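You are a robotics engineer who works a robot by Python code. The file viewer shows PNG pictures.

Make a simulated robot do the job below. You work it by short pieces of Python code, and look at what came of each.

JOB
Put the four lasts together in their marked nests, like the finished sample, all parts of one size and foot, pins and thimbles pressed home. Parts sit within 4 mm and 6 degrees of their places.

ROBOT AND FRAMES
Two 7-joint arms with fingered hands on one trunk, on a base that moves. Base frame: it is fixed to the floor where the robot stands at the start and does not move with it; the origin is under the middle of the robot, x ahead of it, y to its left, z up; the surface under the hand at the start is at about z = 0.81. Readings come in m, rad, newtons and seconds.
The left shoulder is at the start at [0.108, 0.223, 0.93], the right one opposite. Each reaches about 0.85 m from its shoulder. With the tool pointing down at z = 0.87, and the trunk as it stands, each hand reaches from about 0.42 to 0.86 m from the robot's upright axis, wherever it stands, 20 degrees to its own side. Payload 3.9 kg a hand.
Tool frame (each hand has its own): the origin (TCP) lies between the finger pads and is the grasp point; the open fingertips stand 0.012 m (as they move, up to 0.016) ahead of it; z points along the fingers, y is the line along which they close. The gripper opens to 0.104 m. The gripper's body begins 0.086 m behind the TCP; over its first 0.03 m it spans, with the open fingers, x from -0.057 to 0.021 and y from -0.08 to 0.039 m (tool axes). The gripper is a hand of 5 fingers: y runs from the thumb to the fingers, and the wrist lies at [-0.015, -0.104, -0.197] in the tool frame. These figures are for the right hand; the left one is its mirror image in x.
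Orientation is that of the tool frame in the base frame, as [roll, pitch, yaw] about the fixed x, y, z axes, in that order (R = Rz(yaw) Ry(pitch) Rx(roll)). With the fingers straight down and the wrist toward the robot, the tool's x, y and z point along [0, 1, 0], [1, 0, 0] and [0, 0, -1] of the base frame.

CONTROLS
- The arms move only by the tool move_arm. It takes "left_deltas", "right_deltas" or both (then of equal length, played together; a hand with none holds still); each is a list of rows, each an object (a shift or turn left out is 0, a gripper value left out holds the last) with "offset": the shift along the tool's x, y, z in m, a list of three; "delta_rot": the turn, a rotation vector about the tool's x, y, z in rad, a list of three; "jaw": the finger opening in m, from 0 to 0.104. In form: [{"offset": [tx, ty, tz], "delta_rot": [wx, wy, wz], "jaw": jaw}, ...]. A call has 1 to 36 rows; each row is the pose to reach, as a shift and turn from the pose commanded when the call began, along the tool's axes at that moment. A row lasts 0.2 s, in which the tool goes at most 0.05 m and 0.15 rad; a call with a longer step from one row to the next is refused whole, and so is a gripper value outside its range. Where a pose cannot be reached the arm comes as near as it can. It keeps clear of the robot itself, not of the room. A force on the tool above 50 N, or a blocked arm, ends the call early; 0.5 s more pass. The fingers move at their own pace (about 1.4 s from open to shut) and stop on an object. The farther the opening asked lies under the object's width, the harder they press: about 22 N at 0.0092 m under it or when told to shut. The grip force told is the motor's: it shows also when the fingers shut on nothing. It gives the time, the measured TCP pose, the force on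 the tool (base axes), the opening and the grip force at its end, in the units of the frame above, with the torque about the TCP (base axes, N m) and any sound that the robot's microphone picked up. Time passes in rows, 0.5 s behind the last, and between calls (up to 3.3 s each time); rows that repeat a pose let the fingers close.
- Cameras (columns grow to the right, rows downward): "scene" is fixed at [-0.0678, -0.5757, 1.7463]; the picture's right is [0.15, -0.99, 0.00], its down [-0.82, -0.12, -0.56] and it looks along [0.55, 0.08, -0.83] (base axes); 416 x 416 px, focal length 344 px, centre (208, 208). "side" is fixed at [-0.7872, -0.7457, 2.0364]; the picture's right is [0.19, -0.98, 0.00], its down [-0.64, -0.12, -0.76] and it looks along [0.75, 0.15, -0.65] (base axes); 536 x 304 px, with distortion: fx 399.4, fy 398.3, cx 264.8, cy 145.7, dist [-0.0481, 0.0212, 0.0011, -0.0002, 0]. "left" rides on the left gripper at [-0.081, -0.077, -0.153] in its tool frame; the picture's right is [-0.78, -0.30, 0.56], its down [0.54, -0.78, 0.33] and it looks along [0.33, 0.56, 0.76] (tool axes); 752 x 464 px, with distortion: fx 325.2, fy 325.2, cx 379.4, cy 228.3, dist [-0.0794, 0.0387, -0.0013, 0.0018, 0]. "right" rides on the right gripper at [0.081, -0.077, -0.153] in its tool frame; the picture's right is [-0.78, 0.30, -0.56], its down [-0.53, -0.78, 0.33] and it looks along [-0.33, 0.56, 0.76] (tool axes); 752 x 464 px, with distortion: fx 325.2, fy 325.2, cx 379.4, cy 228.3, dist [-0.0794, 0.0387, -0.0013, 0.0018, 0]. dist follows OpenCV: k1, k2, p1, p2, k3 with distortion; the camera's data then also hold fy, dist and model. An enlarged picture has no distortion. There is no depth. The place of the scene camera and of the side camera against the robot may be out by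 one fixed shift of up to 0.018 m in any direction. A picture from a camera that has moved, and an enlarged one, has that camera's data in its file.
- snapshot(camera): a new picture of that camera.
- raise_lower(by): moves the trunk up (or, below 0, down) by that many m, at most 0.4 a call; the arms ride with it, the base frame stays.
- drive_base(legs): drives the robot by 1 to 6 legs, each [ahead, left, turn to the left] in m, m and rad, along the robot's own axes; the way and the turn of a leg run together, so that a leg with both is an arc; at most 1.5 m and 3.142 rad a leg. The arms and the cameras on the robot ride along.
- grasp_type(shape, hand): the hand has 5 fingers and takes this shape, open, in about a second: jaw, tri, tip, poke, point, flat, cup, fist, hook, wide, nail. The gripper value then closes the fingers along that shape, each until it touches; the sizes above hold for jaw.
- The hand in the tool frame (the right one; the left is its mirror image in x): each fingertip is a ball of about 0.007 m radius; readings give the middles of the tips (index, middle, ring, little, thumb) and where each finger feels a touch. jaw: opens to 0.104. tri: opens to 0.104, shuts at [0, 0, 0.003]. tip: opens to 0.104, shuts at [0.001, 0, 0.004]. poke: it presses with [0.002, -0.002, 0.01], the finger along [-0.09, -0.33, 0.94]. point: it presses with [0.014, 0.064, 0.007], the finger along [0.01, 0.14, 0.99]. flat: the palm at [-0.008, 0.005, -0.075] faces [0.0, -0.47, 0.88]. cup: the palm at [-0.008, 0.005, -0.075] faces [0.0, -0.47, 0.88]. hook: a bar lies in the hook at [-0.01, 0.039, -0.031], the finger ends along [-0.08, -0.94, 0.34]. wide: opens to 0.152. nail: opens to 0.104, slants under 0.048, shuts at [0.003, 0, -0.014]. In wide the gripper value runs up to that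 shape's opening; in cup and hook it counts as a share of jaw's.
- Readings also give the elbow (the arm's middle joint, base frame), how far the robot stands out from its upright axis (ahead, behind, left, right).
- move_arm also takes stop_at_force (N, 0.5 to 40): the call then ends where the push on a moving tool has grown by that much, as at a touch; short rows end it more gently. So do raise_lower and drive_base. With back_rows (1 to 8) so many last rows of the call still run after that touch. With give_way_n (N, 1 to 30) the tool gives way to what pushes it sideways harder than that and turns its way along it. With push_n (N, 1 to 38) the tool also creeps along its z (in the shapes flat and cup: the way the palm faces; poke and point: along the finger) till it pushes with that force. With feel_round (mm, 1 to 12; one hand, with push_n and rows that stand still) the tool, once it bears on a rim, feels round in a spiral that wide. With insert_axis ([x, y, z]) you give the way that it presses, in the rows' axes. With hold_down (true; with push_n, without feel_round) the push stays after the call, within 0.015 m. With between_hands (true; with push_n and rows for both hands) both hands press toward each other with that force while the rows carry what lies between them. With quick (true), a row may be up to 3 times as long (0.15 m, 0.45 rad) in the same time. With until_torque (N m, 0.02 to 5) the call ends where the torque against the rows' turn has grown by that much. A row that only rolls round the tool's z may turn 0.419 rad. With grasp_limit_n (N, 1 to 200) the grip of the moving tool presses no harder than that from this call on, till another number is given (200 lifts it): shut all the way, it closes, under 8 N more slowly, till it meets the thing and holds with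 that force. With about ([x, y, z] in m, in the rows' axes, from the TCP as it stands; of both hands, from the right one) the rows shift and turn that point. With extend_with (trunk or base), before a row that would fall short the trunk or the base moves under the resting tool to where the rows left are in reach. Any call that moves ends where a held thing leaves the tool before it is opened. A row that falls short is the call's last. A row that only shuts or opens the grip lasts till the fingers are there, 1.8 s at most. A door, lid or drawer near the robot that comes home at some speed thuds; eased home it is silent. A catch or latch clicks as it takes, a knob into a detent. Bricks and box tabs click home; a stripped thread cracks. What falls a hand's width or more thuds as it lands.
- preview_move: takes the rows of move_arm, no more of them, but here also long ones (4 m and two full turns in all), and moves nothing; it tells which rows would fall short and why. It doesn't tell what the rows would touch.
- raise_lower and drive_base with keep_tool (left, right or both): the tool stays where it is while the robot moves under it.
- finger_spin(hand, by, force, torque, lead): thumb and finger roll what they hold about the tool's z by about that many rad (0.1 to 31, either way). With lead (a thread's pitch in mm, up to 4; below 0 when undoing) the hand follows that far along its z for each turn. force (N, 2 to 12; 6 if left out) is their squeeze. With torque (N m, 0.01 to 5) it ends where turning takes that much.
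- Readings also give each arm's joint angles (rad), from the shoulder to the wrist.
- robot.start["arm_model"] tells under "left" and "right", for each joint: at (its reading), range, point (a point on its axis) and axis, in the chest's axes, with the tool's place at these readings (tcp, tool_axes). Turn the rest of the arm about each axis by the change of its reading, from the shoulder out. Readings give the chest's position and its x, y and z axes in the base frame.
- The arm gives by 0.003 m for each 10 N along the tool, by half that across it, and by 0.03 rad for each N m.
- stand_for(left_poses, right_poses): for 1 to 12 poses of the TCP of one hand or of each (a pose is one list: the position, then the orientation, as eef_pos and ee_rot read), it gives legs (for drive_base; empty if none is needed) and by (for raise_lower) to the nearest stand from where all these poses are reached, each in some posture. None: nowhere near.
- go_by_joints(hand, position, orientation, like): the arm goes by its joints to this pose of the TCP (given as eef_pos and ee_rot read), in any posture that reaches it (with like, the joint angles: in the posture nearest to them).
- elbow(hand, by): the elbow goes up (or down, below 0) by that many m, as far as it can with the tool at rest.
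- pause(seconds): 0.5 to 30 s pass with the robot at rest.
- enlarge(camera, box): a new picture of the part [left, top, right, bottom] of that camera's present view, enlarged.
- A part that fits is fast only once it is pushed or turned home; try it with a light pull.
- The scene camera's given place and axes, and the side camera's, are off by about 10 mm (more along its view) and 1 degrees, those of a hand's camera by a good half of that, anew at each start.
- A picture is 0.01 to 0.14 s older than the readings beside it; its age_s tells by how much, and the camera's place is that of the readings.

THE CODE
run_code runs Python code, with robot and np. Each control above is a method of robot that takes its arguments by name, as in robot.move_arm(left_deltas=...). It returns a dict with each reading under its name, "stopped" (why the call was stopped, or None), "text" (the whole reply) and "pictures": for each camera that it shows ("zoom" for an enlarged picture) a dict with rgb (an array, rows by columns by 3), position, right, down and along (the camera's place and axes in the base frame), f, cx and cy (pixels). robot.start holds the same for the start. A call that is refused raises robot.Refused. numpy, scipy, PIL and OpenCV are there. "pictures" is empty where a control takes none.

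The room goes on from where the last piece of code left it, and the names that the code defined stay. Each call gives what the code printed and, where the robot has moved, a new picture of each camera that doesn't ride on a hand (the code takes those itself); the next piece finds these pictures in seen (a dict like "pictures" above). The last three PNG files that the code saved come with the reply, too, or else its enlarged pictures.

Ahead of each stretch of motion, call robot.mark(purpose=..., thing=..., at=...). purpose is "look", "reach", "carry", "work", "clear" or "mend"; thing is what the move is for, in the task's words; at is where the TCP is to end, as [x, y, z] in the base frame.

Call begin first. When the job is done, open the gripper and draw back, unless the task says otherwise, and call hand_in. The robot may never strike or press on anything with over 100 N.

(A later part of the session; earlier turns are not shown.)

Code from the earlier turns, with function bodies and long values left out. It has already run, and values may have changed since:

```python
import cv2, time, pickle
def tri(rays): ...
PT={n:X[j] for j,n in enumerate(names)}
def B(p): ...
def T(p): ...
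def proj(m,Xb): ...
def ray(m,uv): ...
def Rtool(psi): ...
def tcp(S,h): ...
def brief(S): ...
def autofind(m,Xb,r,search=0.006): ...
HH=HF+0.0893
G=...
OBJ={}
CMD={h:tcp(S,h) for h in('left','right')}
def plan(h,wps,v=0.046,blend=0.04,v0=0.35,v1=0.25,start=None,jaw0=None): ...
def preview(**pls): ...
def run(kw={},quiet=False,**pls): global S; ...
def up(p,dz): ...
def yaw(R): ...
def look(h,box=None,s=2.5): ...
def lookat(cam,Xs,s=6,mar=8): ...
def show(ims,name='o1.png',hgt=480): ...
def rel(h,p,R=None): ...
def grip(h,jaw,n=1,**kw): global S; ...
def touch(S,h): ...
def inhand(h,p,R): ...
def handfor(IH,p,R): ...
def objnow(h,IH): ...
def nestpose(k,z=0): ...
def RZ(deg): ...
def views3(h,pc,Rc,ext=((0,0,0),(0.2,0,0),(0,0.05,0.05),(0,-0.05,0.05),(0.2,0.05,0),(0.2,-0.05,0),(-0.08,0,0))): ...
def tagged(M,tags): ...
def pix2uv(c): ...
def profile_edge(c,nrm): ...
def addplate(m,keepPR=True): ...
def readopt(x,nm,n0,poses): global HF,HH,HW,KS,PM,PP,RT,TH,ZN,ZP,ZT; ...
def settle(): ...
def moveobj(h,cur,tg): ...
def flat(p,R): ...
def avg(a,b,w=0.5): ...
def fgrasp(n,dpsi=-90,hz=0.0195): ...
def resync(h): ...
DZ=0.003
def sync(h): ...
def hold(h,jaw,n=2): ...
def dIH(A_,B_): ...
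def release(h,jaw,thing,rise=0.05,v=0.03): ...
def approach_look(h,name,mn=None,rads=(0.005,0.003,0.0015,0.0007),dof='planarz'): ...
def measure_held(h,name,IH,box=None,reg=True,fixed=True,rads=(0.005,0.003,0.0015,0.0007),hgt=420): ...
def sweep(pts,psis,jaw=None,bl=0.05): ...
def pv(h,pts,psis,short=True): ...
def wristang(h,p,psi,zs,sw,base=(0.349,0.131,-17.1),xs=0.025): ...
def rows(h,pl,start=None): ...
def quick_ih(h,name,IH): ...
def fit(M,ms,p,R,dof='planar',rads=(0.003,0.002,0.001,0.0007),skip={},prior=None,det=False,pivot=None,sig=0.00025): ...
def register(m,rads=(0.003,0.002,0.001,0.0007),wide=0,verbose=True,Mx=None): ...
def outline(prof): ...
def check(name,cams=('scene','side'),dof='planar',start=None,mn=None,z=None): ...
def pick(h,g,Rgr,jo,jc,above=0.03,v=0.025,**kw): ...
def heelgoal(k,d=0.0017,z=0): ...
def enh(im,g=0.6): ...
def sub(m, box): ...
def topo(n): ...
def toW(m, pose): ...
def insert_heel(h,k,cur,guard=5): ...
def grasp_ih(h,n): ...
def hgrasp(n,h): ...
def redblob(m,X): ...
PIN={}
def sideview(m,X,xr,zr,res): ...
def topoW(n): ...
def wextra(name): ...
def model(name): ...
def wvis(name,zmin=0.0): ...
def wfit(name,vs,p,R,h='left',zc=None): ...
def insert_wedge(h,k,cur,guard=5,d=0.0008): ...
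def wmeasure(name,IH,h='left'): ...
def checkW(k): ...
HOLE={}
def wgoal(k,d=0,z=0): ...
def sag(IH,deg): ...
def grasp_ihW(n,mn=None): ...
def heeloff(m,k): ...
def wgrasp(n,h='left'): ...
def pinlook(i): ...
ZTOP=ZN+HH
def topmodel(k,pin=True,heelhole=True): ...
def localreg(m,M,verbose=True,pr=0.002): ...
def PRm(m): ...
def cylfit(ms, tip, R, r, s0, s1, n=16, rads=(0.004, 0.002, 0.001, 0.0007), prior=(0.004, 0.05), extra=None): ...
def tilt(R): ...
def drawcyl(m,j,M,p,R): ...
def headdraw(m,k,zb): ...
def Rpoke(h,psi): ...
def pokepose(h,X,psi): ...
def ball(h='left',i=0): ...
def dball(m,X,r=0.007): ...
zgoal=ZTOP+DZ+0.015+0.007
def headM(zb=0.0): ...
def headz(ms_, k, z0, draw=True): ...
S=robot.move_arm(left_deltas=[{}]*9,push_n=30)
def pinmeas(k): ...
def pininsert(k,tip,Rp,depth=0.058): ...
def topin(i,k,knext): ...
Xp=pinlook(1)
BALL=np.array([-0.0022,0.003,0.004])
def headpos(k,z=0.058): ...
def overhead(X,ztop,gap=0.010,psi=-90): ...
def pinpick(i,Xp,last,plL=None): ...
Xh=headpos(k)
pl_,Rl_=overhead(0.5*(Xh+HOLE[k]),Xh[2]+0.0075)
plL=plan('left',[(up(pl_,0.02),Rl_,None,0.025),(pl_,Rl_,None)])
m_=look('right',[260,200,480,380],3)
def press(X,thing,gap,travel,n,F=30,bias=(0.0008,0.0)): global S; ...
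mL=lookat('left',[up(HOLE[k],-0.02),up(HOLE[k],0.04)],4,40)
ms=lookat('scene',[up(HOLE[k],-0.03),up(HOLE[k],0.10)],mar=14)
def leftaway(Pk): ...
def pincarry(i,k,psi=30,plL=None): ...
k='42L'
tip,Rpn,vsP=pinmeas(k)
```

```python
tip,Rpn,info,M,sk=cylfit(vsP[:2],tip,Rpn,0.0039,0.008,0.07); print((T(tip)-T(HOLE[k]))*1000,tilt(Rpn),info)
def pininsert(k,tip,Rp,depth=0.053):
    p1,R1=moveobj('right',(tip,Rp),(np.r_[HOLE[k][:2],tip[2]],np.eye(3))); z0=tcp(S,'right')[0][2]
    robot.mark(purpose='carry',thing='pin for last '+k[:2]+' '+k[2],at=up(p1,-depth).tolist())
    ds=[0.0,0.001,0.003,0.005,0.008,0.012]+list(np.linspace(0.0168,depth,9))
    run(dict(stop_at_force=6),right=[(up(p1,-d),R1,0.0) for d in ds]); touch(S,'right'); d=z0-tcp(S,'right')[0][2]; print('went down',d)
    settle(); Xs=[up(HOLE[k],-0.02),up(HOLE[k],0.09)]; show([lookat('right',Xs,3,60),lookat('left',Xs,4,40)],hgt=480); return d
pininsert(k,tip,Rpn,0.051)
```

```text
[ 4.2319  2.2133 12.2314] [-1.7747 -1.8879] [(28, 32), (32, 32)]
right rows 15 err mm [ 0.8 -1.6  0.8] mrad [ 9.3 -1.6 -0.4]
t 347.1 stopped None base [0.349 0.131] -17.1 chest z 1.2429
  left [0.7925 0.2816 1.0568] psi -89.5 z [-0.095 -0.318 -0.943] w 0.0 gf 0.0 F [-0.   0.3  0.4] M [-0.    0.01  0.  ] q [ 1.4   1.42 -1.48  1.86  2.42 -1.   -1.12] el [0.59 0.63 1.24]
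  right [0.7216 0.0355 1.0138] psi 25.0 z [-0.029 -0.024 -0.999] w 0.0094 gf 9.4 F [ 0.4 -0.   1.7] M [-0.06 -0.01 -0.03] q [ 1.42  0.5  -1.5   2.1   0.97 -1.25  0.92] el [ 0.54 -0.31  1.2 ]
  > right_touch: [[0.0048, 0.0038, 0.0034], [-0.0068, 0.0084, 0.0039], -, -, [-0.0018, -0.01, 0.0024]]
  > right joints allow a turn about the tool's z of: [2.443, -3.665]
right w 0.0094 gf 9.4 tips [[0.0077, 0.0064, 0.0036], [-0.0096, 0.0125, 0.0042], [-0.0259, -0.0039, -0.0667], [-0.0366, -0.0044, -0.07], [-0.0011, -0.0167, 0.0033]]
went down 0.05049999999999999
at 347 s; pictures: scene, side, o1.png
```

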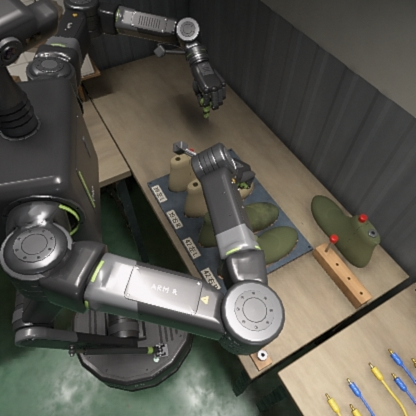

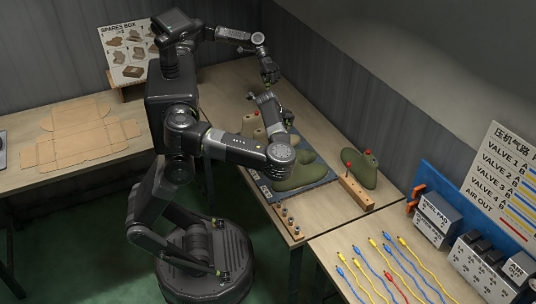

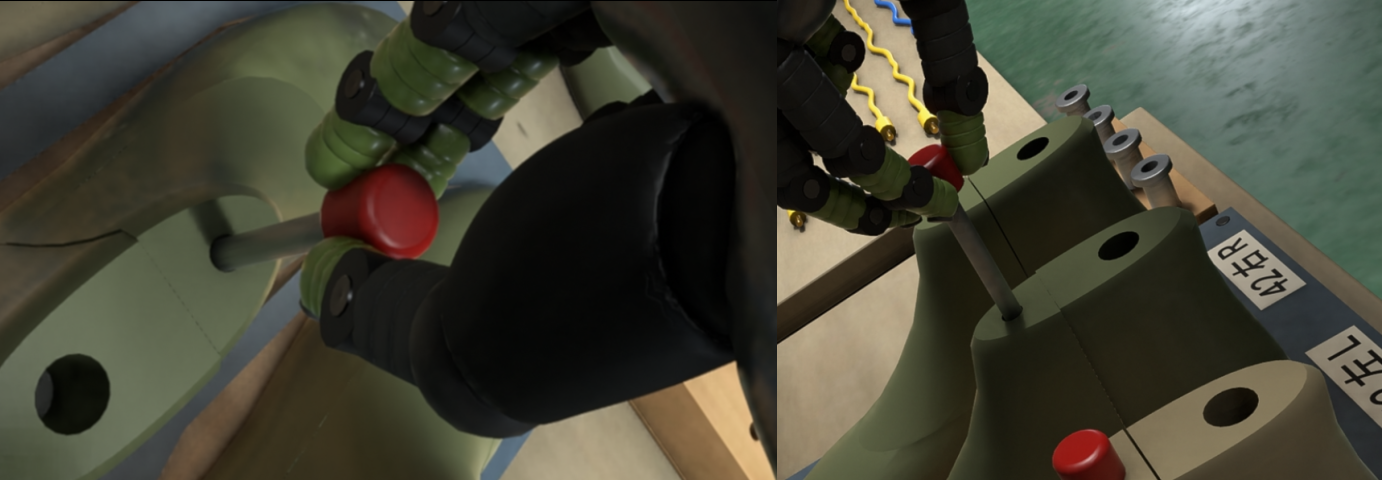

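```python
topin(0,'42L','42R'); Xp=pinlook(0); k='42L'; Xh=headpos(k,0.066); m_=look('right',[200,120,560,420],2); show([m_],hgt=480)
```

```text
preview {'right': 10} every row is in reach
right fingertips at the last pose, as now bent (base frame): [[0.447, -0.867, 0.954], [0.432, -0.876, 0.953], [0.4, -0.853, 1.012], [0.39, -0.858, 1.019], [0.411, -0.822, 0.955]]
right rows 10 err mm [ 1.5 -0.2 -1.2] mrad [1.5 3.4 4.9]
t 352.2 stopped None base [0.349 0.131] -17.1 chest z 1.2423
  left [0.7927 0.2815 1.0568] psi -89.5 z [-0.095 -0.317 -0.944] w 0.0 gf 0.1 F [1.4 0.  0.4] M [ 0.03 -0.01  0.02] q [ 1.4   1.42 -1.48  1.86  2.42 -1.   -1.12] el [0.59 0.63 1.23]
  right [ 0.9319 -0.1789  0.9588] psi -7.7 z [-0.003  0.001 -1.   ] w 0.0418 gf 0.0 F [ 0.1 -0.3 -0.3] M [ 0.04 -0.01  0.02] q [ 1.36  0.45 -1.46  1.19  0.99 -0.98  0.7 ] el [ 0.54 -0.29  1.18]
  > right joints allow a turn about the tool's z of: [1.396, -1.047]
pin by hand cam [ 0.9319 -0.1783  0.9125] world [ 0.9304 -0.1786  0.9125]
   left shift [-0.9  0.7 -1.3] [(64, 65)]
   scene shift [ 0.1  0.3 -0.4] [(18, 18)]
head off hole [-0.3279 -1.5434 67.3399]
at 352 s; pictures: scene, side, o2.png, o1.png
```

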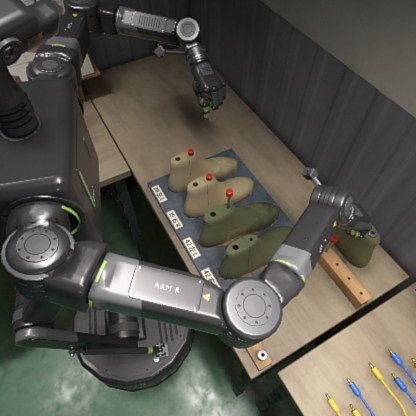

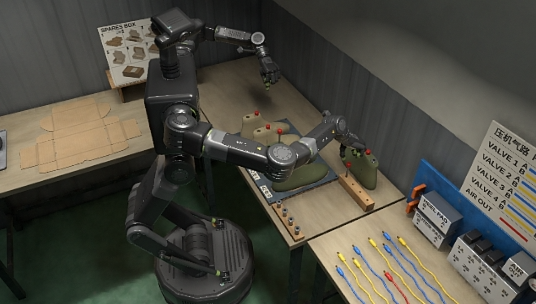

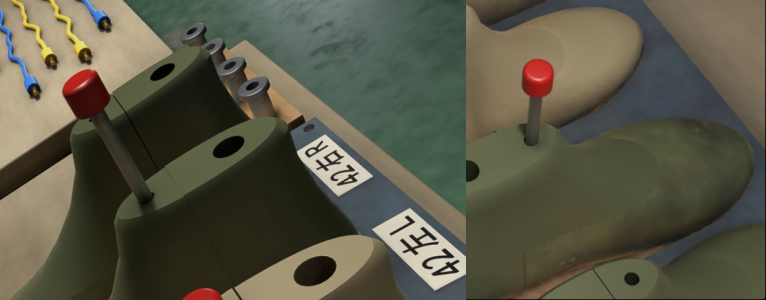

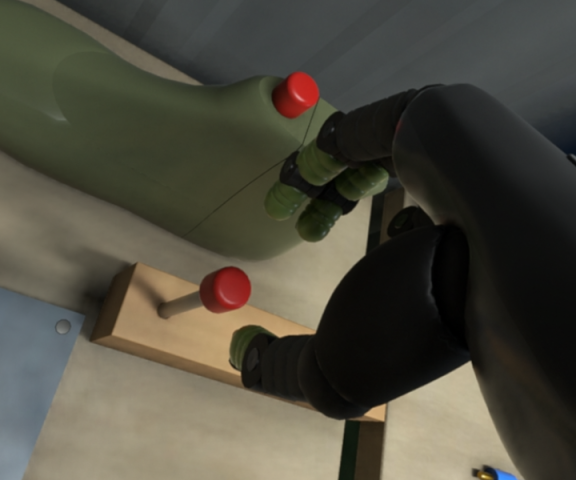

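```python
pl_,Rl_=overhead(0.5*(Xh+HOLE[k]),Xh[2]+0.0075)
plL=plan('left',[(up(pl_,0.02),Rl_,None,0.025),(pl_,Rl_,None)]); print(len(plL))
g=np.r_[PIN[0][:2],0.918]
r=preview(left=plL+[(up(pl_,-0.04),Rl_,None),(up(pl_,-0.08),Rl_,None)],right=[(g,Rtool(-8),0.042)])
if 'every row' in r['text']:
    pinpick(0,Xp,'42 R',plL); print('ball',T(ball())-T(Xh))
    settle(); m_=look('right',[260,200,480,380],3); mL=lookat('left',[up(HOLE[k],-0.02),up(HOLE[k],0.10)],3,50); show([m_,mL],hgt=480)
```

```text
9
preview {'left': 11, 'right': 11} every row is in reach
left fingertips at the last pose, as now bent (base frame): [[0.47, -0.548, 0.949], [0.496, -0.549, 0.994], [0.51, -0.559, 0.999], [0.52, -0.568, 1.004], [0.484, -0.539, 0.99]]
right fingertips at the last pose, as now bent (base frame): [[0.448, -0.867, 0.912], [0.432, -0.876, 0.911], [0.401, -0.853, 0.97], [0.39, -0.858, 0.977], [0.412, -0.822, 0.913]]
left rows 10 err mm [ 1.6 -1.5 -5.9] mrad [13.   2.7 -8.8]
right rows 10 err mm [ 1.5 -0.3 -1.8] mrad [2.7 5.3 6.9]
t 354.7 stopped None base [0.349 0.131] -17.1 chest z 1.2401
  left [0.7256 0.0361 1.0331] psi -89.5 z [-0.095 -0.317 -0.944] w 0.0 gf 0.0 F [ 0.4 -0.4  0.3] M [-0.04 -0.02 -0.04] q [ 1.59  0.84 -1.78  2.05  1.77 -0.44 -0.22] el [0.72 0.5  1.24]
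  right [ 0.9326 -0.1788  0.9162] psi -7.6 z [-0.005  0.003 -1.   ] w 0.011 gf 13.4 F [-0.1  0.3 -0.6] M [-0.   -0.04 -0.04] q [ 1.31  0.43 -1.5   1.14  0.96 -0.91  0.72] el [ 0.54 -0.29  1.16]
  > right_touch: [[0.0055, 0.0078, 0.0042], [-0.0053, 0.0063, 0.004], -, -, [0.0002, -0.009, 0.0026]]
  > left joints allow a turn about the tool's z of: [3.142, 0.0]
  > right joints allow a turn about the tool's z of: [1.396, -1.047]
right w 0.011 gf 13.4 tips [[0.0086, 0.0121, 0.0036], [-0.0084, 0.0102, 0.004], [-0.0255, -0.0078, -0.0571], [-0.0365, -0.0079, -0.0638], [0.0009, -0.0139, 0.0036]]
ball [0.0017 0.0021 0.0215]
at 355 s; pictures: scene, side, o1.png
```

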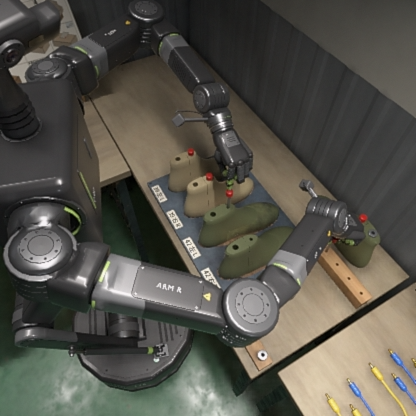

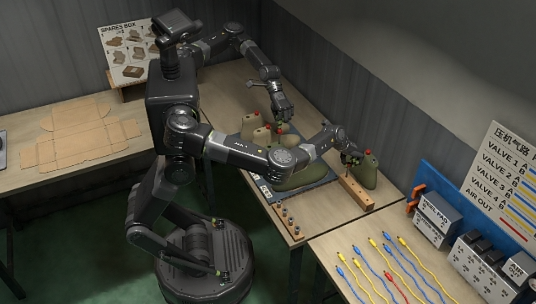

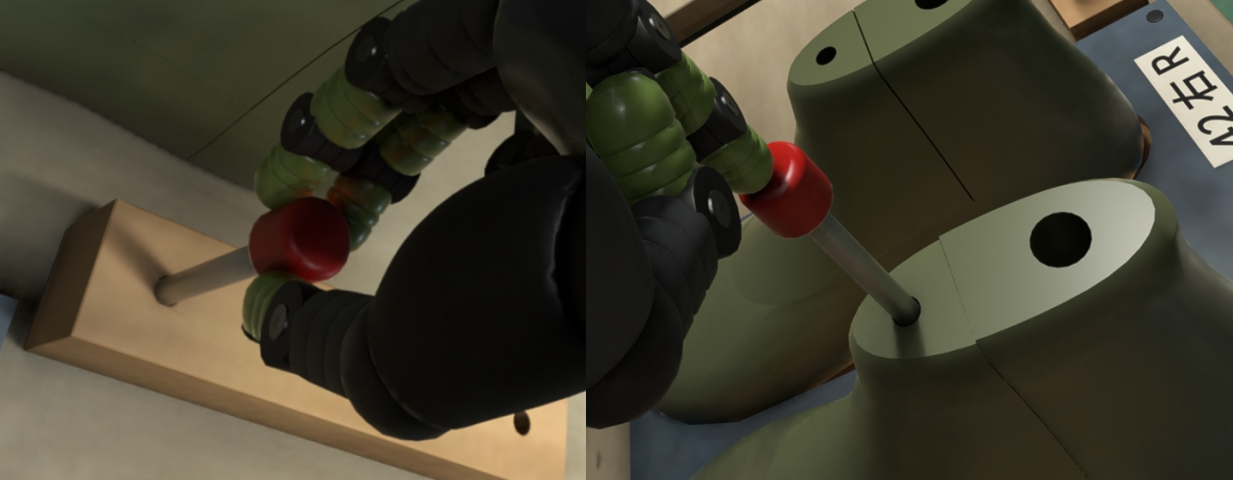

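```python
press(np.r_[HOLE[k][:2],zgoal],'pin for last 42 L',0.005,0.060,25,bias=(0.0008,-0.0012))
settle(); mL=lookat('left',[up(HOLE[k],-0.02),up(HOLE[k],0.04)],4,40); ms=lookat('scene',[up(HOLE[k],-0.03),up(HOLE[k],0.10)],mar=14); show([mL,ms],hgt=480)
```

```text
t 360.0 stopped None base [0.349 0.131] -17.1 chest z 1.2411
  left [0.7243 0.0363 0.9701] psi -89.4 z [-0.089 -0.34  -0.936] w 0.0 gf 0.0 F [-0.9  2.2 29.8] M [-0.15  0.02 -0.06] q [ 1.42  0.82 -1.79  1.99  1.7  -0.34 -0.32] el [0.72 0.49 1.2 ]
  right [ 0.9317 -0.1806  0.9171] psi -7.6 z [-0.003  0.002 -1.   ] w 0.0101 gf 12.3 F [0.9 0.  0. ] M [ 0.02 -0.04  0.01] q [ 1.31  0.42 -1.5   1.13  0.96 -0.9   0.71] el [ 0.55 -0.28  1.16]
  > left_mean force: [0.63, 0.54, 19.44]
  > left_touch: [[-0.0019, 0.0021, 0.0098], -, -, -, -]
  > right_mean force: [0.11, -0.08, 0.1]
  > right_touch: [[0.0059, 0.008, 0.0041], [-0.0049, 0.0066, 0.0037], -, -, [0.0001, -0.0082, 0.0029]]
  > left joints allow a turn about the tool's z of: [0.0, 0.0]
  > heard: snap
ball [-0.0002 -0.0003  0.0014]
at 360 s; pictures: scene, side, o1.png
```

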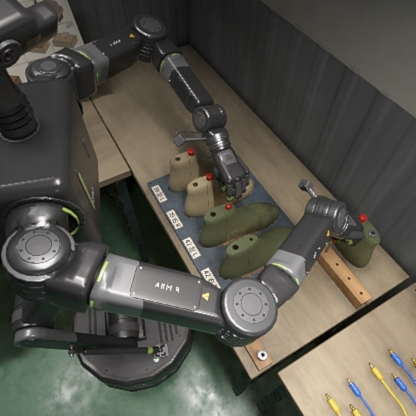

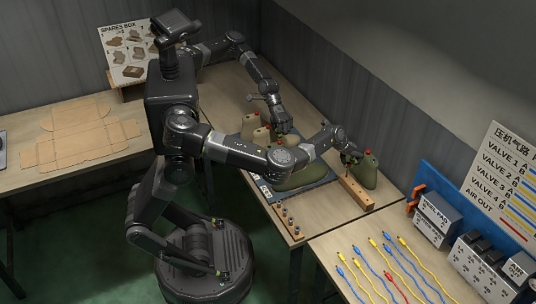

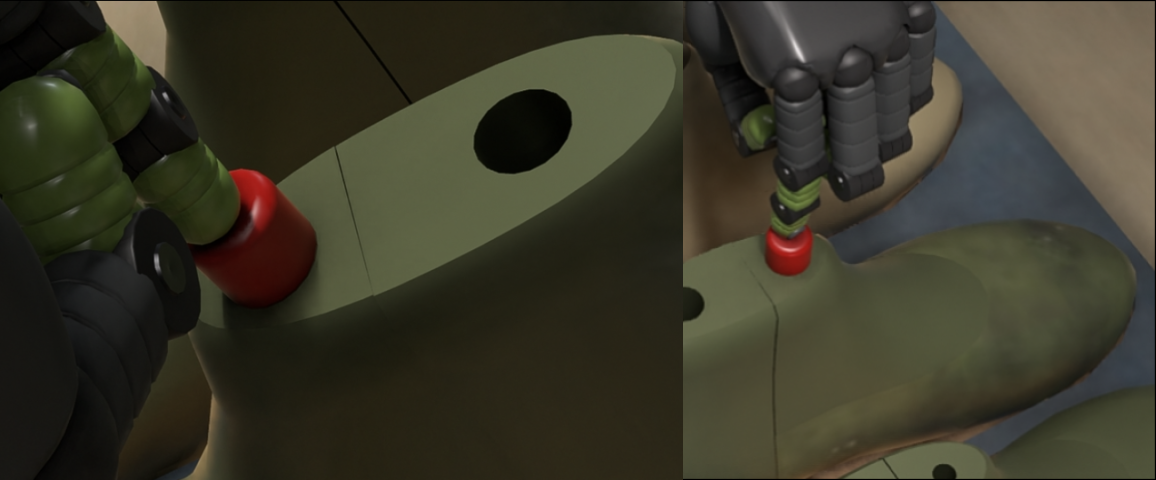

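```python
k='42R'; pincarry(0,k,18,leftaway(B([0.79,0.18,1.06])))
def pinmeas(k):
    settle(); Xs=[up(HOLE[k],-0.01),up(HOLE[k],0.13)]; mR=lookat('right',Xs,4,40); mL=lookat('left',Xs,4,30)
    vs=[localreg(m,topmodel(k)) for m in (mR,mL)]
    tip,Rp,info,M,sk=cylfit(vs,np.r_[HOLE[k][:2],ZTOP+0.012],np.eye(3),0.0039,0.008,0.07)
    print('tip off mm',(T(tip)-T(HOLE[k]))*1000,'tilt',tilt(Rp),info); show([drawcyl(m,j,M,tip,Rp) for j,m in enumerate(vs)],hgt=560); return tip,Rp,vs
tip,Rpn,vsP=pinmeas(k)
```

```text
head in tool [ 0.0017 -0.0016  0.0046]
by touch [0.0014 0.0005]
preview {'right': 13, 'left': 13} every row is in reach
left fingertips at the last pose, as now bent (base frame): [[0.623, -0.514, 1.053], [0.648, -0.515, 1.097], [0.662, -0.525, 1.102], [0.672, -0.533, 1.107], [0.636, -0.504, 1.093]]
right fingertips at the last pose, as now bent (base frame): [[0.389, -0.625, 1.059], [0.378, -0.638, 1.059], [0.356, -0.643, 1.128], [0.349, -0.653, 1.134], [0.363, -0.617, 1.06]]
right rows 13 err mm [ 0.2 -2.5 -2.6] mrad [ 6.8  1.6 -1.9]
left rows 13 err mm [-0.4  0.8 -5. ] mrad [25.   4.5 -3.9]
t 363.0 stopped None base [0.349 0.131] -17.1 chest z 1.2426
  left [0.7896 0.1808 1.055 ] psi -89.2 z [-0.095 -0.306 -0.947] w 0.0 gf 0.0 F [-0.2 -0.7 -0.4] M [-0.01  0.04  0.03] q [ 1.47  1.2  -1.55  1.92  2.25 -0.81 -0.85] el [0.65 0.59 1.23]
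  right [ 0.7236 -0.0859  1.0622] psi 17.9 z [-0.002  0.007 -1.   ] w 0.0102 gf 13.2 F [-0.1 -0.2 -0.4] M [-0.03  0.01  0.02] q [ 1.47  0.85 -1.38  2.14  1.16 -1.2   0.74] el [ 0.45 -0.38  1.22]
  > right_touch: [[0.0064, 0.0086, 0.0039], [-0.0064, 0.0056, 0.0041], -, -, [0.0, -0.0088, 0.003]]
  > left joints allow a turn about the tool's z of: [2.618, -3.142]
  > right joints allow a turn about the tool's z of: [2.269, -3.491]
right w 0.0102 gf 13.2 tips [[0.0086, 0.0121, 0.0036], [-0.0084, 0.0095, 0.0041], [-0.0259, -0.0037, -0.0667], [-0.0377, -0.0053, -0.0715], [0.0009, -0.0139, 0.0036]]
   right shift [0.5 0.2 0.4] [(27, 27)]
   left shift [-0.9  1.4 -0.6] [(86, 87)]
tip off mm [-1.3208 -4.3764 12.2165] tilt [0.9544 1.2769] [(27, 32), (31, 32)]
at 363 s; pictures: scene, side, o1.png
```

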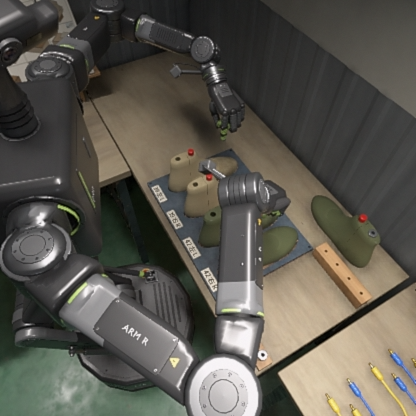

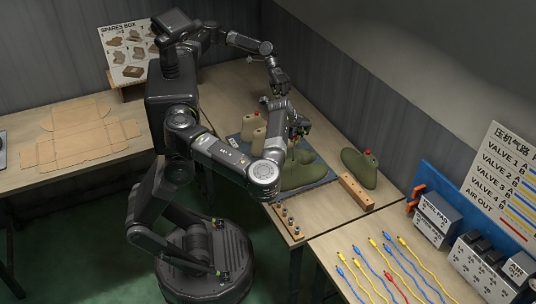

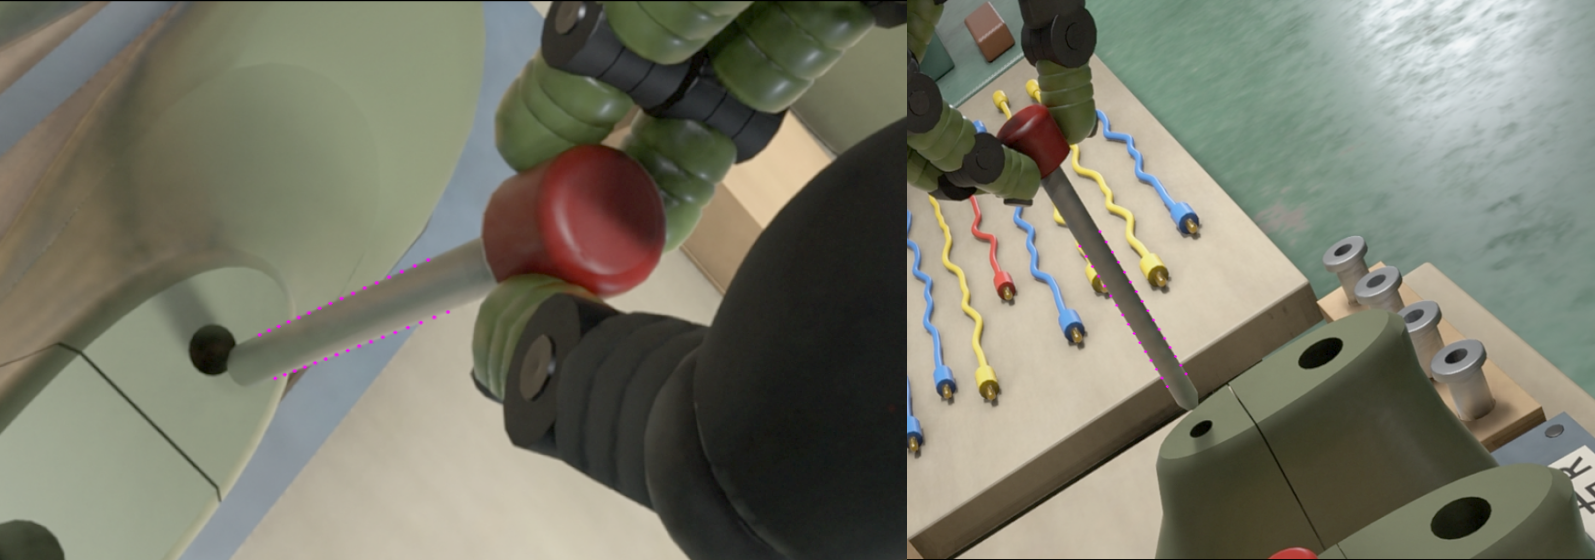

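```python
pininsert(k,tip,Rpn,0.049)
```

```text
right rows 15 err mm [ 0.8 -2.5 -0.5] mrad [4.3 2.6 5.9]
t 366.4 stopped None base [0.349 0.131] -17.1 chest z 1.2435
  left [0.7895 0.181  1.055 ] psi -89.2 z [-0.095 -0.306 -0.947] w 0.0 gf 0.0 F [-0.4  0.1  0.8] M [-0.    0.01 -0.02] q [ 1.46  1.2  -1.55  1.92  2.25 -0.8  -0.85] el [0.65 0.58 1.23]
  right [ 0.7236 -0.0841  1.0153] psi 18.4 z [ 0.014  0.027 -1.   ] w 0.0094 gf 12.8 F [-0.9 -0.4 -1. ] M [-0.02  0.    0.  ] q [ 1.36  0.86 -1.44  2.15  1.01 -1.09  0.76] el [ 0.44 -0.37  1.2 ]
  > right_touch: [[0.006, 0.0075, 0.0037], [-0.006, 0.0073, 0.0035], -, -, [0.0, -0.0089, 0.0023]]
  > right joints allow a turn about the tool's z of: [2.094, -3.491]
right w 0.0094 gf 12.8 tips [[0.0086, 0.0121, 0.0036], [-0.0101, 0.0099, 0.0036], [-0.0259, -0.0037, -0.0667], [-0.0377, -0.0053, -0.0715], [-0.0001, -0.0135, 0.0033]]
went down 0.04689999999999994
at 366 s; pictures: scene, side, o1.png
```

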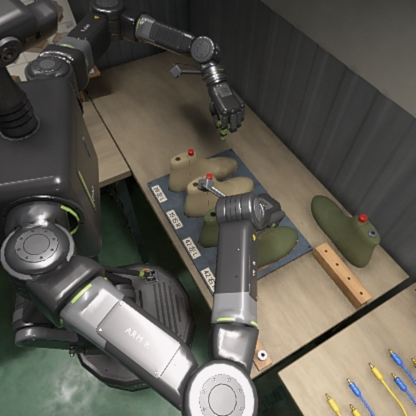

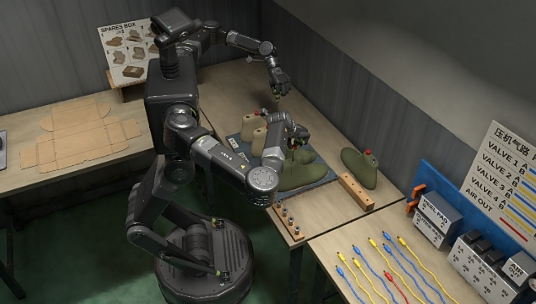

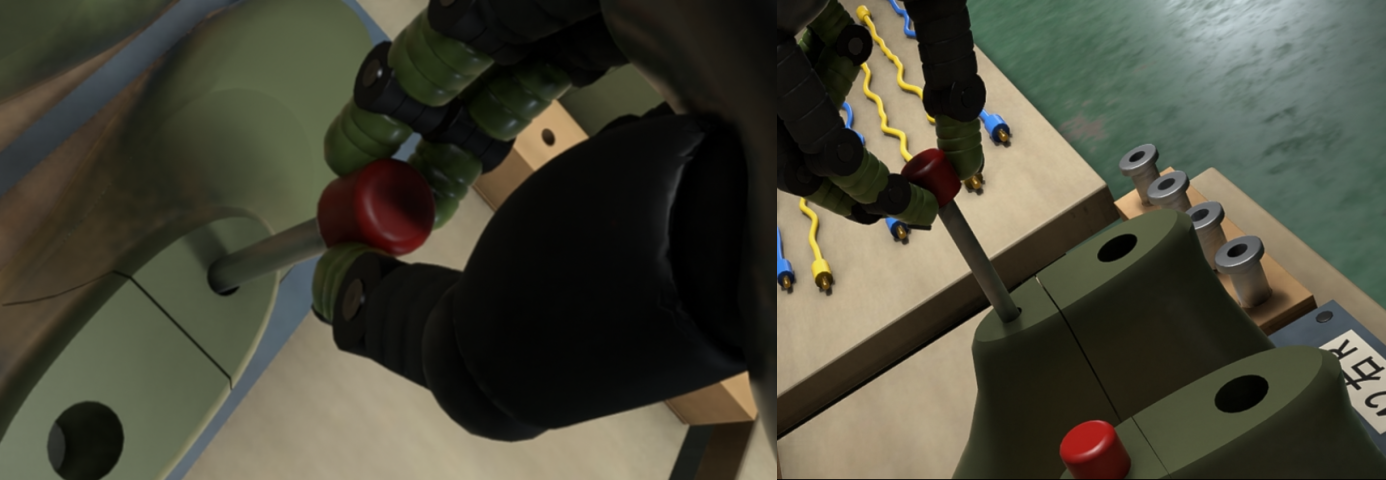

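```python
for i in range(1,5): print(T(PT['T%d'%i]))
pr,Rr=CMD['right']; Th=PT['T4']
for psi in(-10,10,30,45):
    wr=[(up(pr,0.04),Rr,0.042),(B([0.64,-0.26,1.03]),Rtool(psi),0.042),(up(Th,0.05),Rtool(psi),0.042),(up(Th,0.0),Rtool(psi),0.042)]
    wr+=[(up(PT['T%d'%i],0.0),Rtool(psi),0.042) for i in (3,2,1)]
    r=robot.preview_move(right_deltas=rows('right',wr)); print(psi,r['text'].split('\n')[0][:300])
THOLE={kk:OBJ['H'+kk][0]+OBJ['H'+kk][1]@[G[int(kk[:2])]['tx'],0,HH] for kk in HOLE}
for kk in THOLE: print(kk,T(THOLE[kk]))
mL=lookat('left',[up(PT['T4'],0.02),up(PT['T1'],-0.04)],5,20); ms=lookat('scene',[up(PT['T4'],0.02),up(PT['T1'],-0.04)],mar=14); mside=lookat('side',[up(PT['T4'],0.02),up(PT['T1'],-0.04)],mar=14)
def dpts(m,Xs):
    im=m['rgb'].copy()
    for X in Xs:
        uv=proj(m,X); cv2.circle(im,(int(uv[0]),int(uv[1])),3,(255,0,255),-1)
    return im
show([dpts(m,[PT['T%d'%i] for i in range(1,5)]) for m in (mL,ms,mside)],hgt=420)
```

```text
[ 0.6109 -0.1784  0.846 ]
[ 0.611  -0.2263  0.8459]
[ 0.6111 -0.2742  0.8457]
[ 0.6113 -0.3224  0.846 ]
-10 every row is in reach
10 every row is in reach
30 every row is in reach
45 every row is in reach
42L [0.674  0.0334 0.9417]
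42R [ 0.6743 -0.0828  0.9416]
39L [0.6796 0.2624 0.9417]
39R [0.6804 0.1484 0.9417]
at 366 s; pictures: scene, side, o1.png
```

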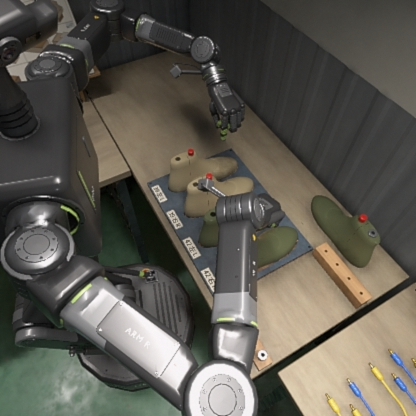

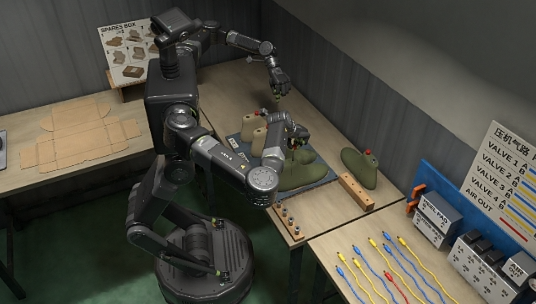

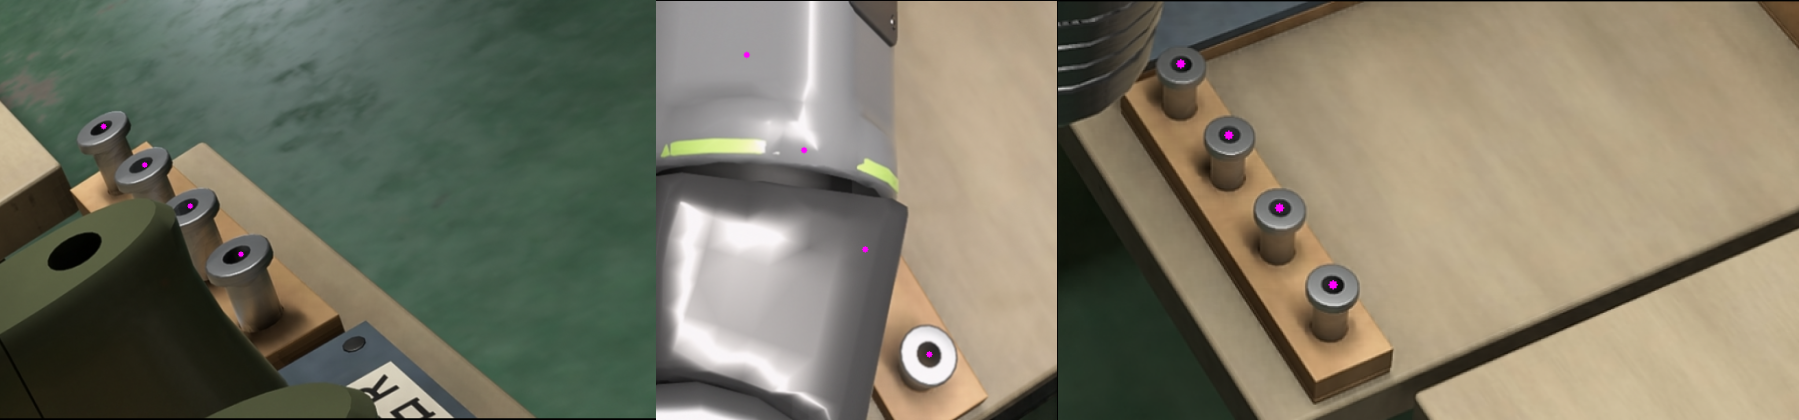

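```python
def thimlook(i):
    settle(); X=PT['T%d'%i]; m=lookat('right',[up(X,0.01),up(X,-0.03)],4,50); f=autofind(m,X,0.00475,0.005); show([dpts(m,[X])],hgt=400)
    if f is None: print('bore not found'); return X
    P_,d_=ray(m,f[0]); Xp=P_+d_*(X[2]+DZ*0.5-P_[2])/d_[2]; print('thimble by hand cam',T(Xp),'world',T(X),f[1]); return Xp
def tothim(i,thing,knext,psi,rise=0.04,jaw=0.042):
    pr,Rr=CMD['right']; hov=np.r_[PT['T%d'%i][:2],0.888]; a=T(pr); b=T(hov)
    robot.mark(purpose='clear',thing=thing,at=up(pr,0.022).tolist())
    run(quiet=True,right=[(pr,Rr,jaw),(up(pr,0.002),Rr,jaw),(up(pr,0.008),Rr,jaw),(up(pr,0.022),Rr,jaw)])
    if S['stopped']: brief(S); return
    robot.mark(purpose='reach',thing='thimble for last '+knext[:2]+' '+knext[2],at=hov.tolist())
    pl=plan('right',[(up(pr,rise),Rr,0.044,0.02),(B([b[0]+0.005,min(b[1]+0.03,-0.185),max(0.99,a[2]+rise-0.05)]),Rtool(psi),0.044,0.05),(up(hov,0.04),Rtool(psi),0.044,0.03),(hov,Rtool(psi),0.044)],v0=0.7)
    r=preview(right=pl)
    if 'every row' in r['text']: run(right=pl)
tothim(4,'pin for last 42 R','42R',30); Xt=thimlook(4); k='42R'; Xh=headpos(k,0.066)
```

```text
preview {'right': 11} every row is in reach
right fingertips at the last pose, as now bent (base frame): [[0.147, -0.685, 0.881], [0.14, -0.701, 0.881], [0.101, -0.703, 0.94], [0.095, -0.712, 0.947], [0.09, -0.671, 0.882]]
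right rows 11 err mm [ 1.2 -0.1 -3.5] mrad [ 4.4 -1.6 -0.4]
t 372.1 stopped None base [0.349 0.131] -17.1 chest z 1.2438
  left [0.7893 0.1792 1.0554] psi -89.2 z [-0.093 -0.306 -0.947] w 0.0 gf 0.1 F [ 0.4 -0.3  0.1] M [ 0.   -0.01 -0.01] q [ 1.47  1.2  -1.55  1.92  2.25 -0.8  -0.85] el [0.65 0.58 1.23]
  right [ 0.6125 -0.3226  0.8845] psi 30.0 z [ 0.002  0.004 -1.   ] w 0.0419 gf 0.0 F [-0.4  0.4  0.3] M [0.   0.   0.01] q [ 1.03  1.43 -1.5   1.83  1.79 -0.58 -0.67] el [ 0.26 -0.41  1.21]
  > right joints allow a turn about the tool's z of: [0.175, -2.793]
thimble by hand cam [ 0.6106 -0.3218  0.8475] world [ 0.6113 -0.3224  0.846 ] 0.8277633786201477
   left shift [-1.7  2.9 -0.4] [(65, 65)]
   scene shift [ 0.2  0.1 -0.2] [(17, 17)]
head off hole [ 0.1078  0.4689 67.8016]
at 372 s; pictures: scene, side, o1.png, o2.png
```

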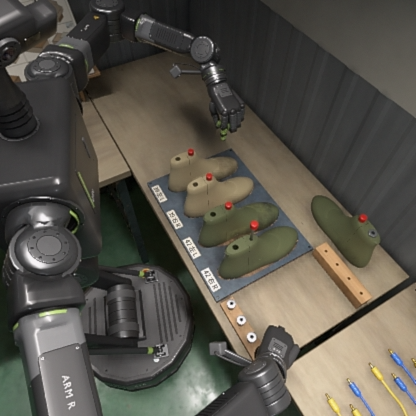

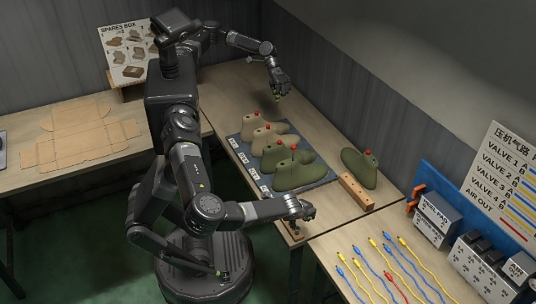

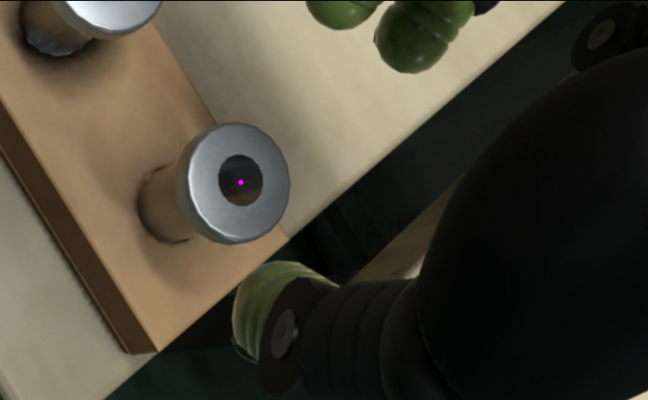

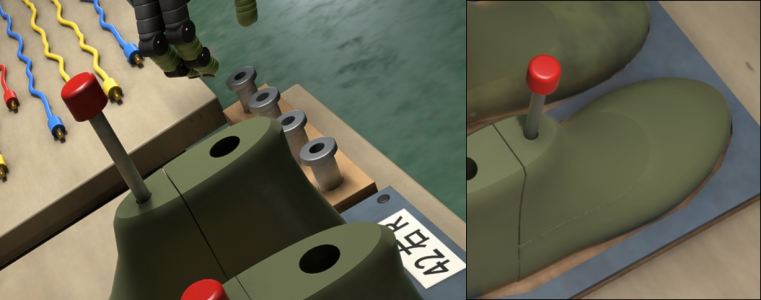

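```python
def thimpick(i,Xt,last,psi,plL=None):
    R=Rtool(psi); g=np.r_[0.5*(Xt[:2]+PT['T%d'%i][:2]),0.848]; e=tcp(S,'right')[0]-CMD['right'][0]; gc=g-0.7*e-R@[0,-0.001,0]
    robot.mark(purpose='reach',thing='thimble for last '+last,at=g.tolist())
    pl=plan('right',[(up(gc,0.02),R,0.044),(gc,R,0.044)],v=0.025,blend=0.015)+[(gc,R,0.044)]+[(gc,R,0.0)]*6
    kw=dict(right=pl)
    if plL: kw['left']=plL
    run(dict(grasp_limit_n=13),**kw); touch(S,'right')
pl_,Rl_=overhead(0.5*(Xh+HOLE[k]),Xh[2]+0.0075,gap=0.013)
plL=plan('left',[(up(pl_,0.015),Rl_,None,0.02),(pl_,Rl_,None)]); print(len(plL))
r=preview(left=plL+[(up(pl_,-0.04),Rl_,None),(up(pl_,-0.08),Rl_,None)],right=[(up(PT['T4'],0.002),Rtool(30),0.042)])
if 'every row' in r['text']:
    thimpick(4,Xt,'42 R',30,plL); print('ball',T(ball())-T(Xh))
    settle(); m_=look('right',[260,200,480,380],3); mL=lookat('left',[up(HOLE[k],-0.02),up(HOLE[k],0.10)],3,50); mside=lookat('side',[up(PT['T4'],0.02),up(PT['T4'],-0.04)],mar=14); show([m_,mL,mside],hgt=420)
```

```text
9
preview {'left': 11, 'right': 11} every row is in reach
left fingertips at the last pose, as now bent (base frame): [[0.38, -0.618, 0.948], [0.406, -0.618, 0.993], [0.42, -0.628, 0.998], [0.43, -0.637, 1.003], [0.394, -0.608, 0.989]]
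right fingertips at the last pose, as now bent (base frame): [[0.148, -0.685, 0.841], [0.141, -0.701, 0.841], [0.101, -0.703, 0.9], [0.095, -0.712, 0.907], [0.09, -0.671, 0.842]]
right rows 10 err mm [ 1.8 -0.5 -3.1] mrad [ 5.5  2.5 -1.4]
left rows 10 err mm [  0.8   1.4 -12.3] mrad [27.   6.5 -5.1]
t 375.3 stopped None base [0.349 0.131] -17.1 chest z 1.2421
  left [ 0.7258 -0.0764  1.0301] psi -89.2 z [-0.098 -0.304 -0.948] w 0.0 gf 0.0 F [-0.2  0.  -0.4] M [-0.02 -0.02  0.04] q [ 1.62  0.48 -1.8   1.81  1.62 -0.39  0.04] el [0.75 0.38 1.25]
  right [ 0.6127 -0.322   0.8473] psi 29.9 z [-0.002  0.005 -1.   ] w 0.014 gf 13.1 F [ 0.1  1.2 -1.1] M [-0.05  0.03  0.01] q [ 1.02  1.38 -1.57  1.78  1.81 -0.49 -0.72] el [ 0.27 -0.41  1.2 ]
  > right_touch: [[0.0059, 0.0102, 0.002], [-0.0057, 0.0094, 0.0019], -, -, [-0.0011, -0.0104, 0.0018]]
  > left joints allow a turn about the tool's z of: [0.0, 0.0]
  > right joints allow a turn about the tool's z of: [0.0, -2.793]
right w 0.014 gf 13.1 tips [[0.0091, 0.0132, 0.0036], [-0.0094, 0.0123, 0.0035], [-0.0251, -0.0065, -0.0644], [-0.0359, -0.0068, -0.0709], [0.0, -0.0156, 0.0028]]
ball [0.0004 0.0029 0.0192]
at 375 s; pictures: scene, side, o1.png
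```

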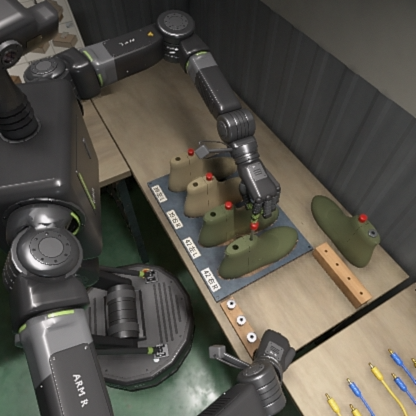

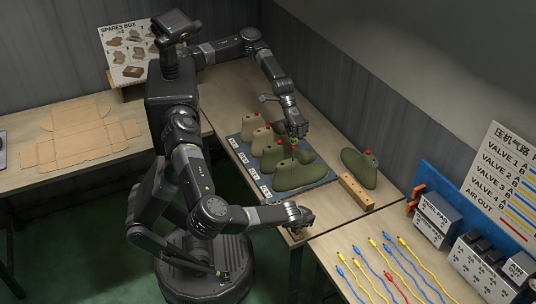

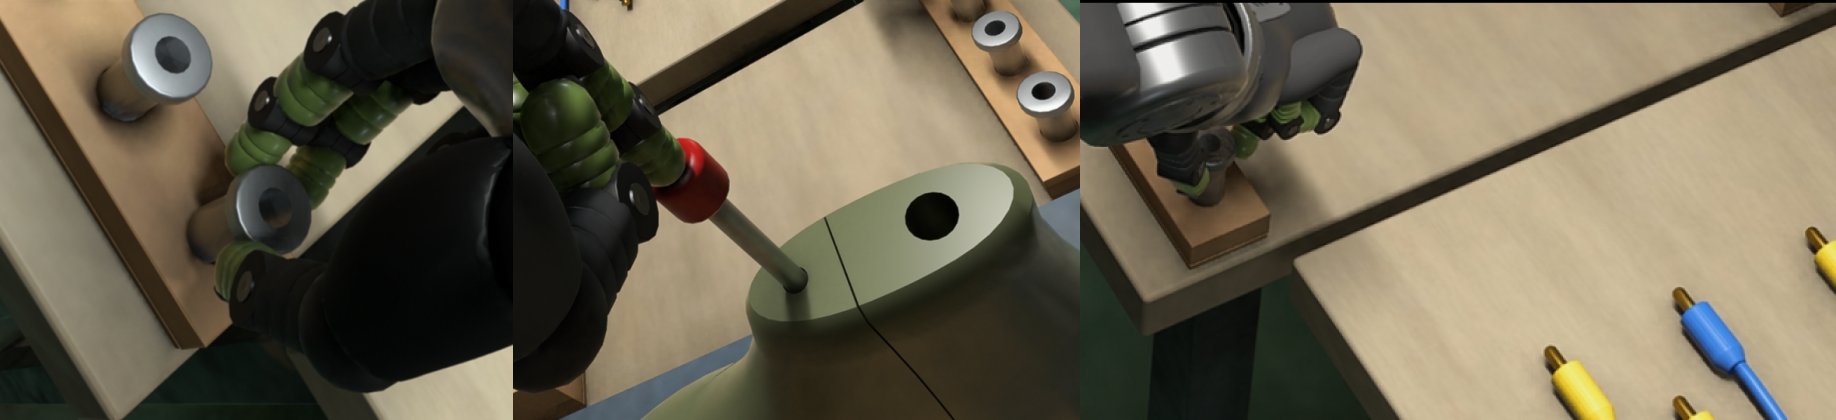

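```python
def press(X,thing,gap,travel,n,F=30,bias=(0.0008,0.0),psi=-90):
    global S
    sync('left'); p0,R0=CMD['left']; b0=p0+R0@BALL; R1=Rpoke('left',psi); dl=np.r_[(X-b0)[:2],0]+B([bias[0],bias[1],0])-B([0,0,0])
    robot.mark(purpose='work',thing=thing,at=up(p0+dl,-gap-travel).tolist())
    pl=[(up(b0+dl*a,-gap*b)-R1@BALL,R1,None) for a,b in((0.85,0.1),(1,0.4),(1,0.75))]; pl+=[pl[-1]]*(n-3)
    S=robot.move_arm(left_deltas=rows('left',pl),push_n=F); brief(S); print('ball',T(ball())-T(X))
    pm,Rm=tcp(S,'left'); F_=np.array(S['left_wrist_force']); CMD['left']=(np.r_[pl[-1][0][:2],pm[2]-F_[2]*0.00032],R1)
def leftaway(Pk,psi=-90):
    p0,R0=tcp(S,'left')
    return plan('left',[(up(p0,0.045),Rpoke('left',psi),None,0.03),(Pk,Rpoke('left',psi),None)],v=0.04)
press(np.r_[HOLE[k][:2],zgoal],'pin for last 42 R',0.0,0.060,25,bias=(0.0,-0.0006))
settle(); mL=lookat('left',[up(HOLE[k],-0.02),up(HOLE[k],0.04)],4,40); ms=lookat('scene',[up(HOLE[k],-0.03),up(HOLE[k],0.10)],mar=14); show([mL,ms],hgt=480)
```

```text
t 380.8 stopped None base [0.349 0.131] -17.1 chest z 1.241
  left [ 0.723  -0.0799  0.9687] psi -89.0 z [-0.084 -0.353 -0.932] w 0.0 gf 0.1 F [-0.7  5.5 27.3] M [-0.13  0.04  0.  ] q [ 1.48  0.46 -1.85  1.76  1.44 -0.26  0.08] el [0.75 0.38 1.21]
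  right [ 0.6099 -0.3217  0.8498] psi 29.9 z [ 0.003  0.003 -1.   ] w 0.0098 gf 13.2 F [ 0.5 -1.4  0. ] M [-0.01 -0.02 -0.02] q [ 1.02  1.38 -1.57  1.78  1.81 -0.49 -0.72] el [ 0.27 -0.41  1.2 ]
  > left_mean force: [1.25, 1.02, 18.42]
  > left_touch: [[-0.0016, 0.0028, 0.0097], -, -, -, -]
  > right_mean force: [-0.42, -0.57, -0.01]
  > right_touch: [[0.0054, 0.0079, 0.0004], [-0.0055, 0.0072, 0.0028], -, -, [-0.0004, -0.0073, 0.0012]]
  > left joints allow a turn about the tool's z of: [0.0, 0.0]
  > heard: snap
ball [-0.0017  0.0015 -0.0008]
at 381 s; pictures: scene, side, o1.png
```

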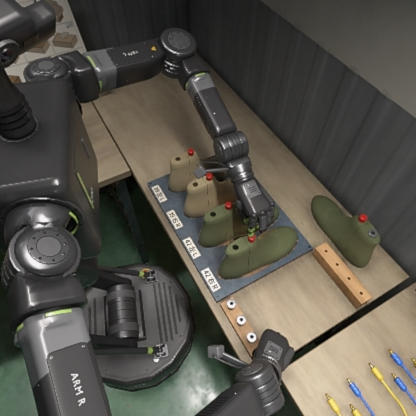

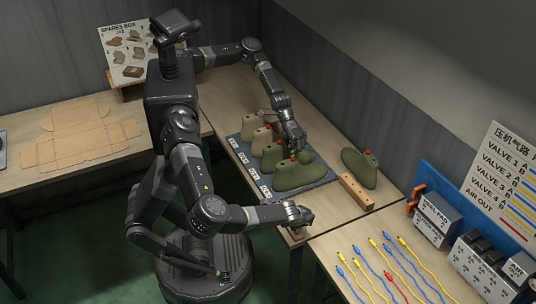

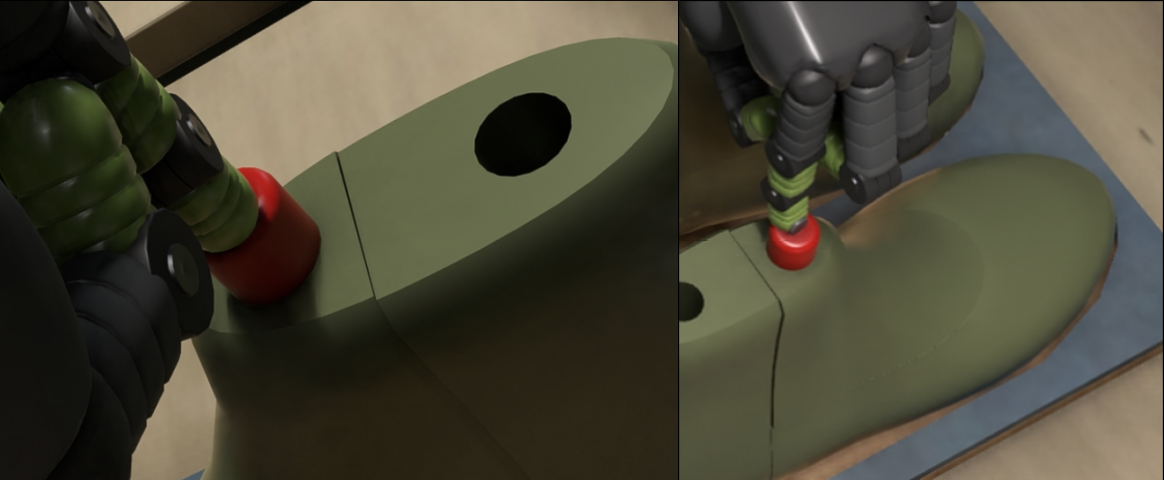

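```python
m_=look('right',[290,230,450,350],4); mside=lookat('side',[up(PT['T4'],0.02),up(PT['T4'],-0.04)],mar=8); mL=lookat('left',[up(PT['T4'],0.02),up(PT['T4'],-0.04)],6,10); show([m_,mside,mL],hgt=400)
print(T(CMD['right'][0]))
```

```text
[ 0.611  -0.3215  0.8505]
at 381 s; pictures: o1.png
```

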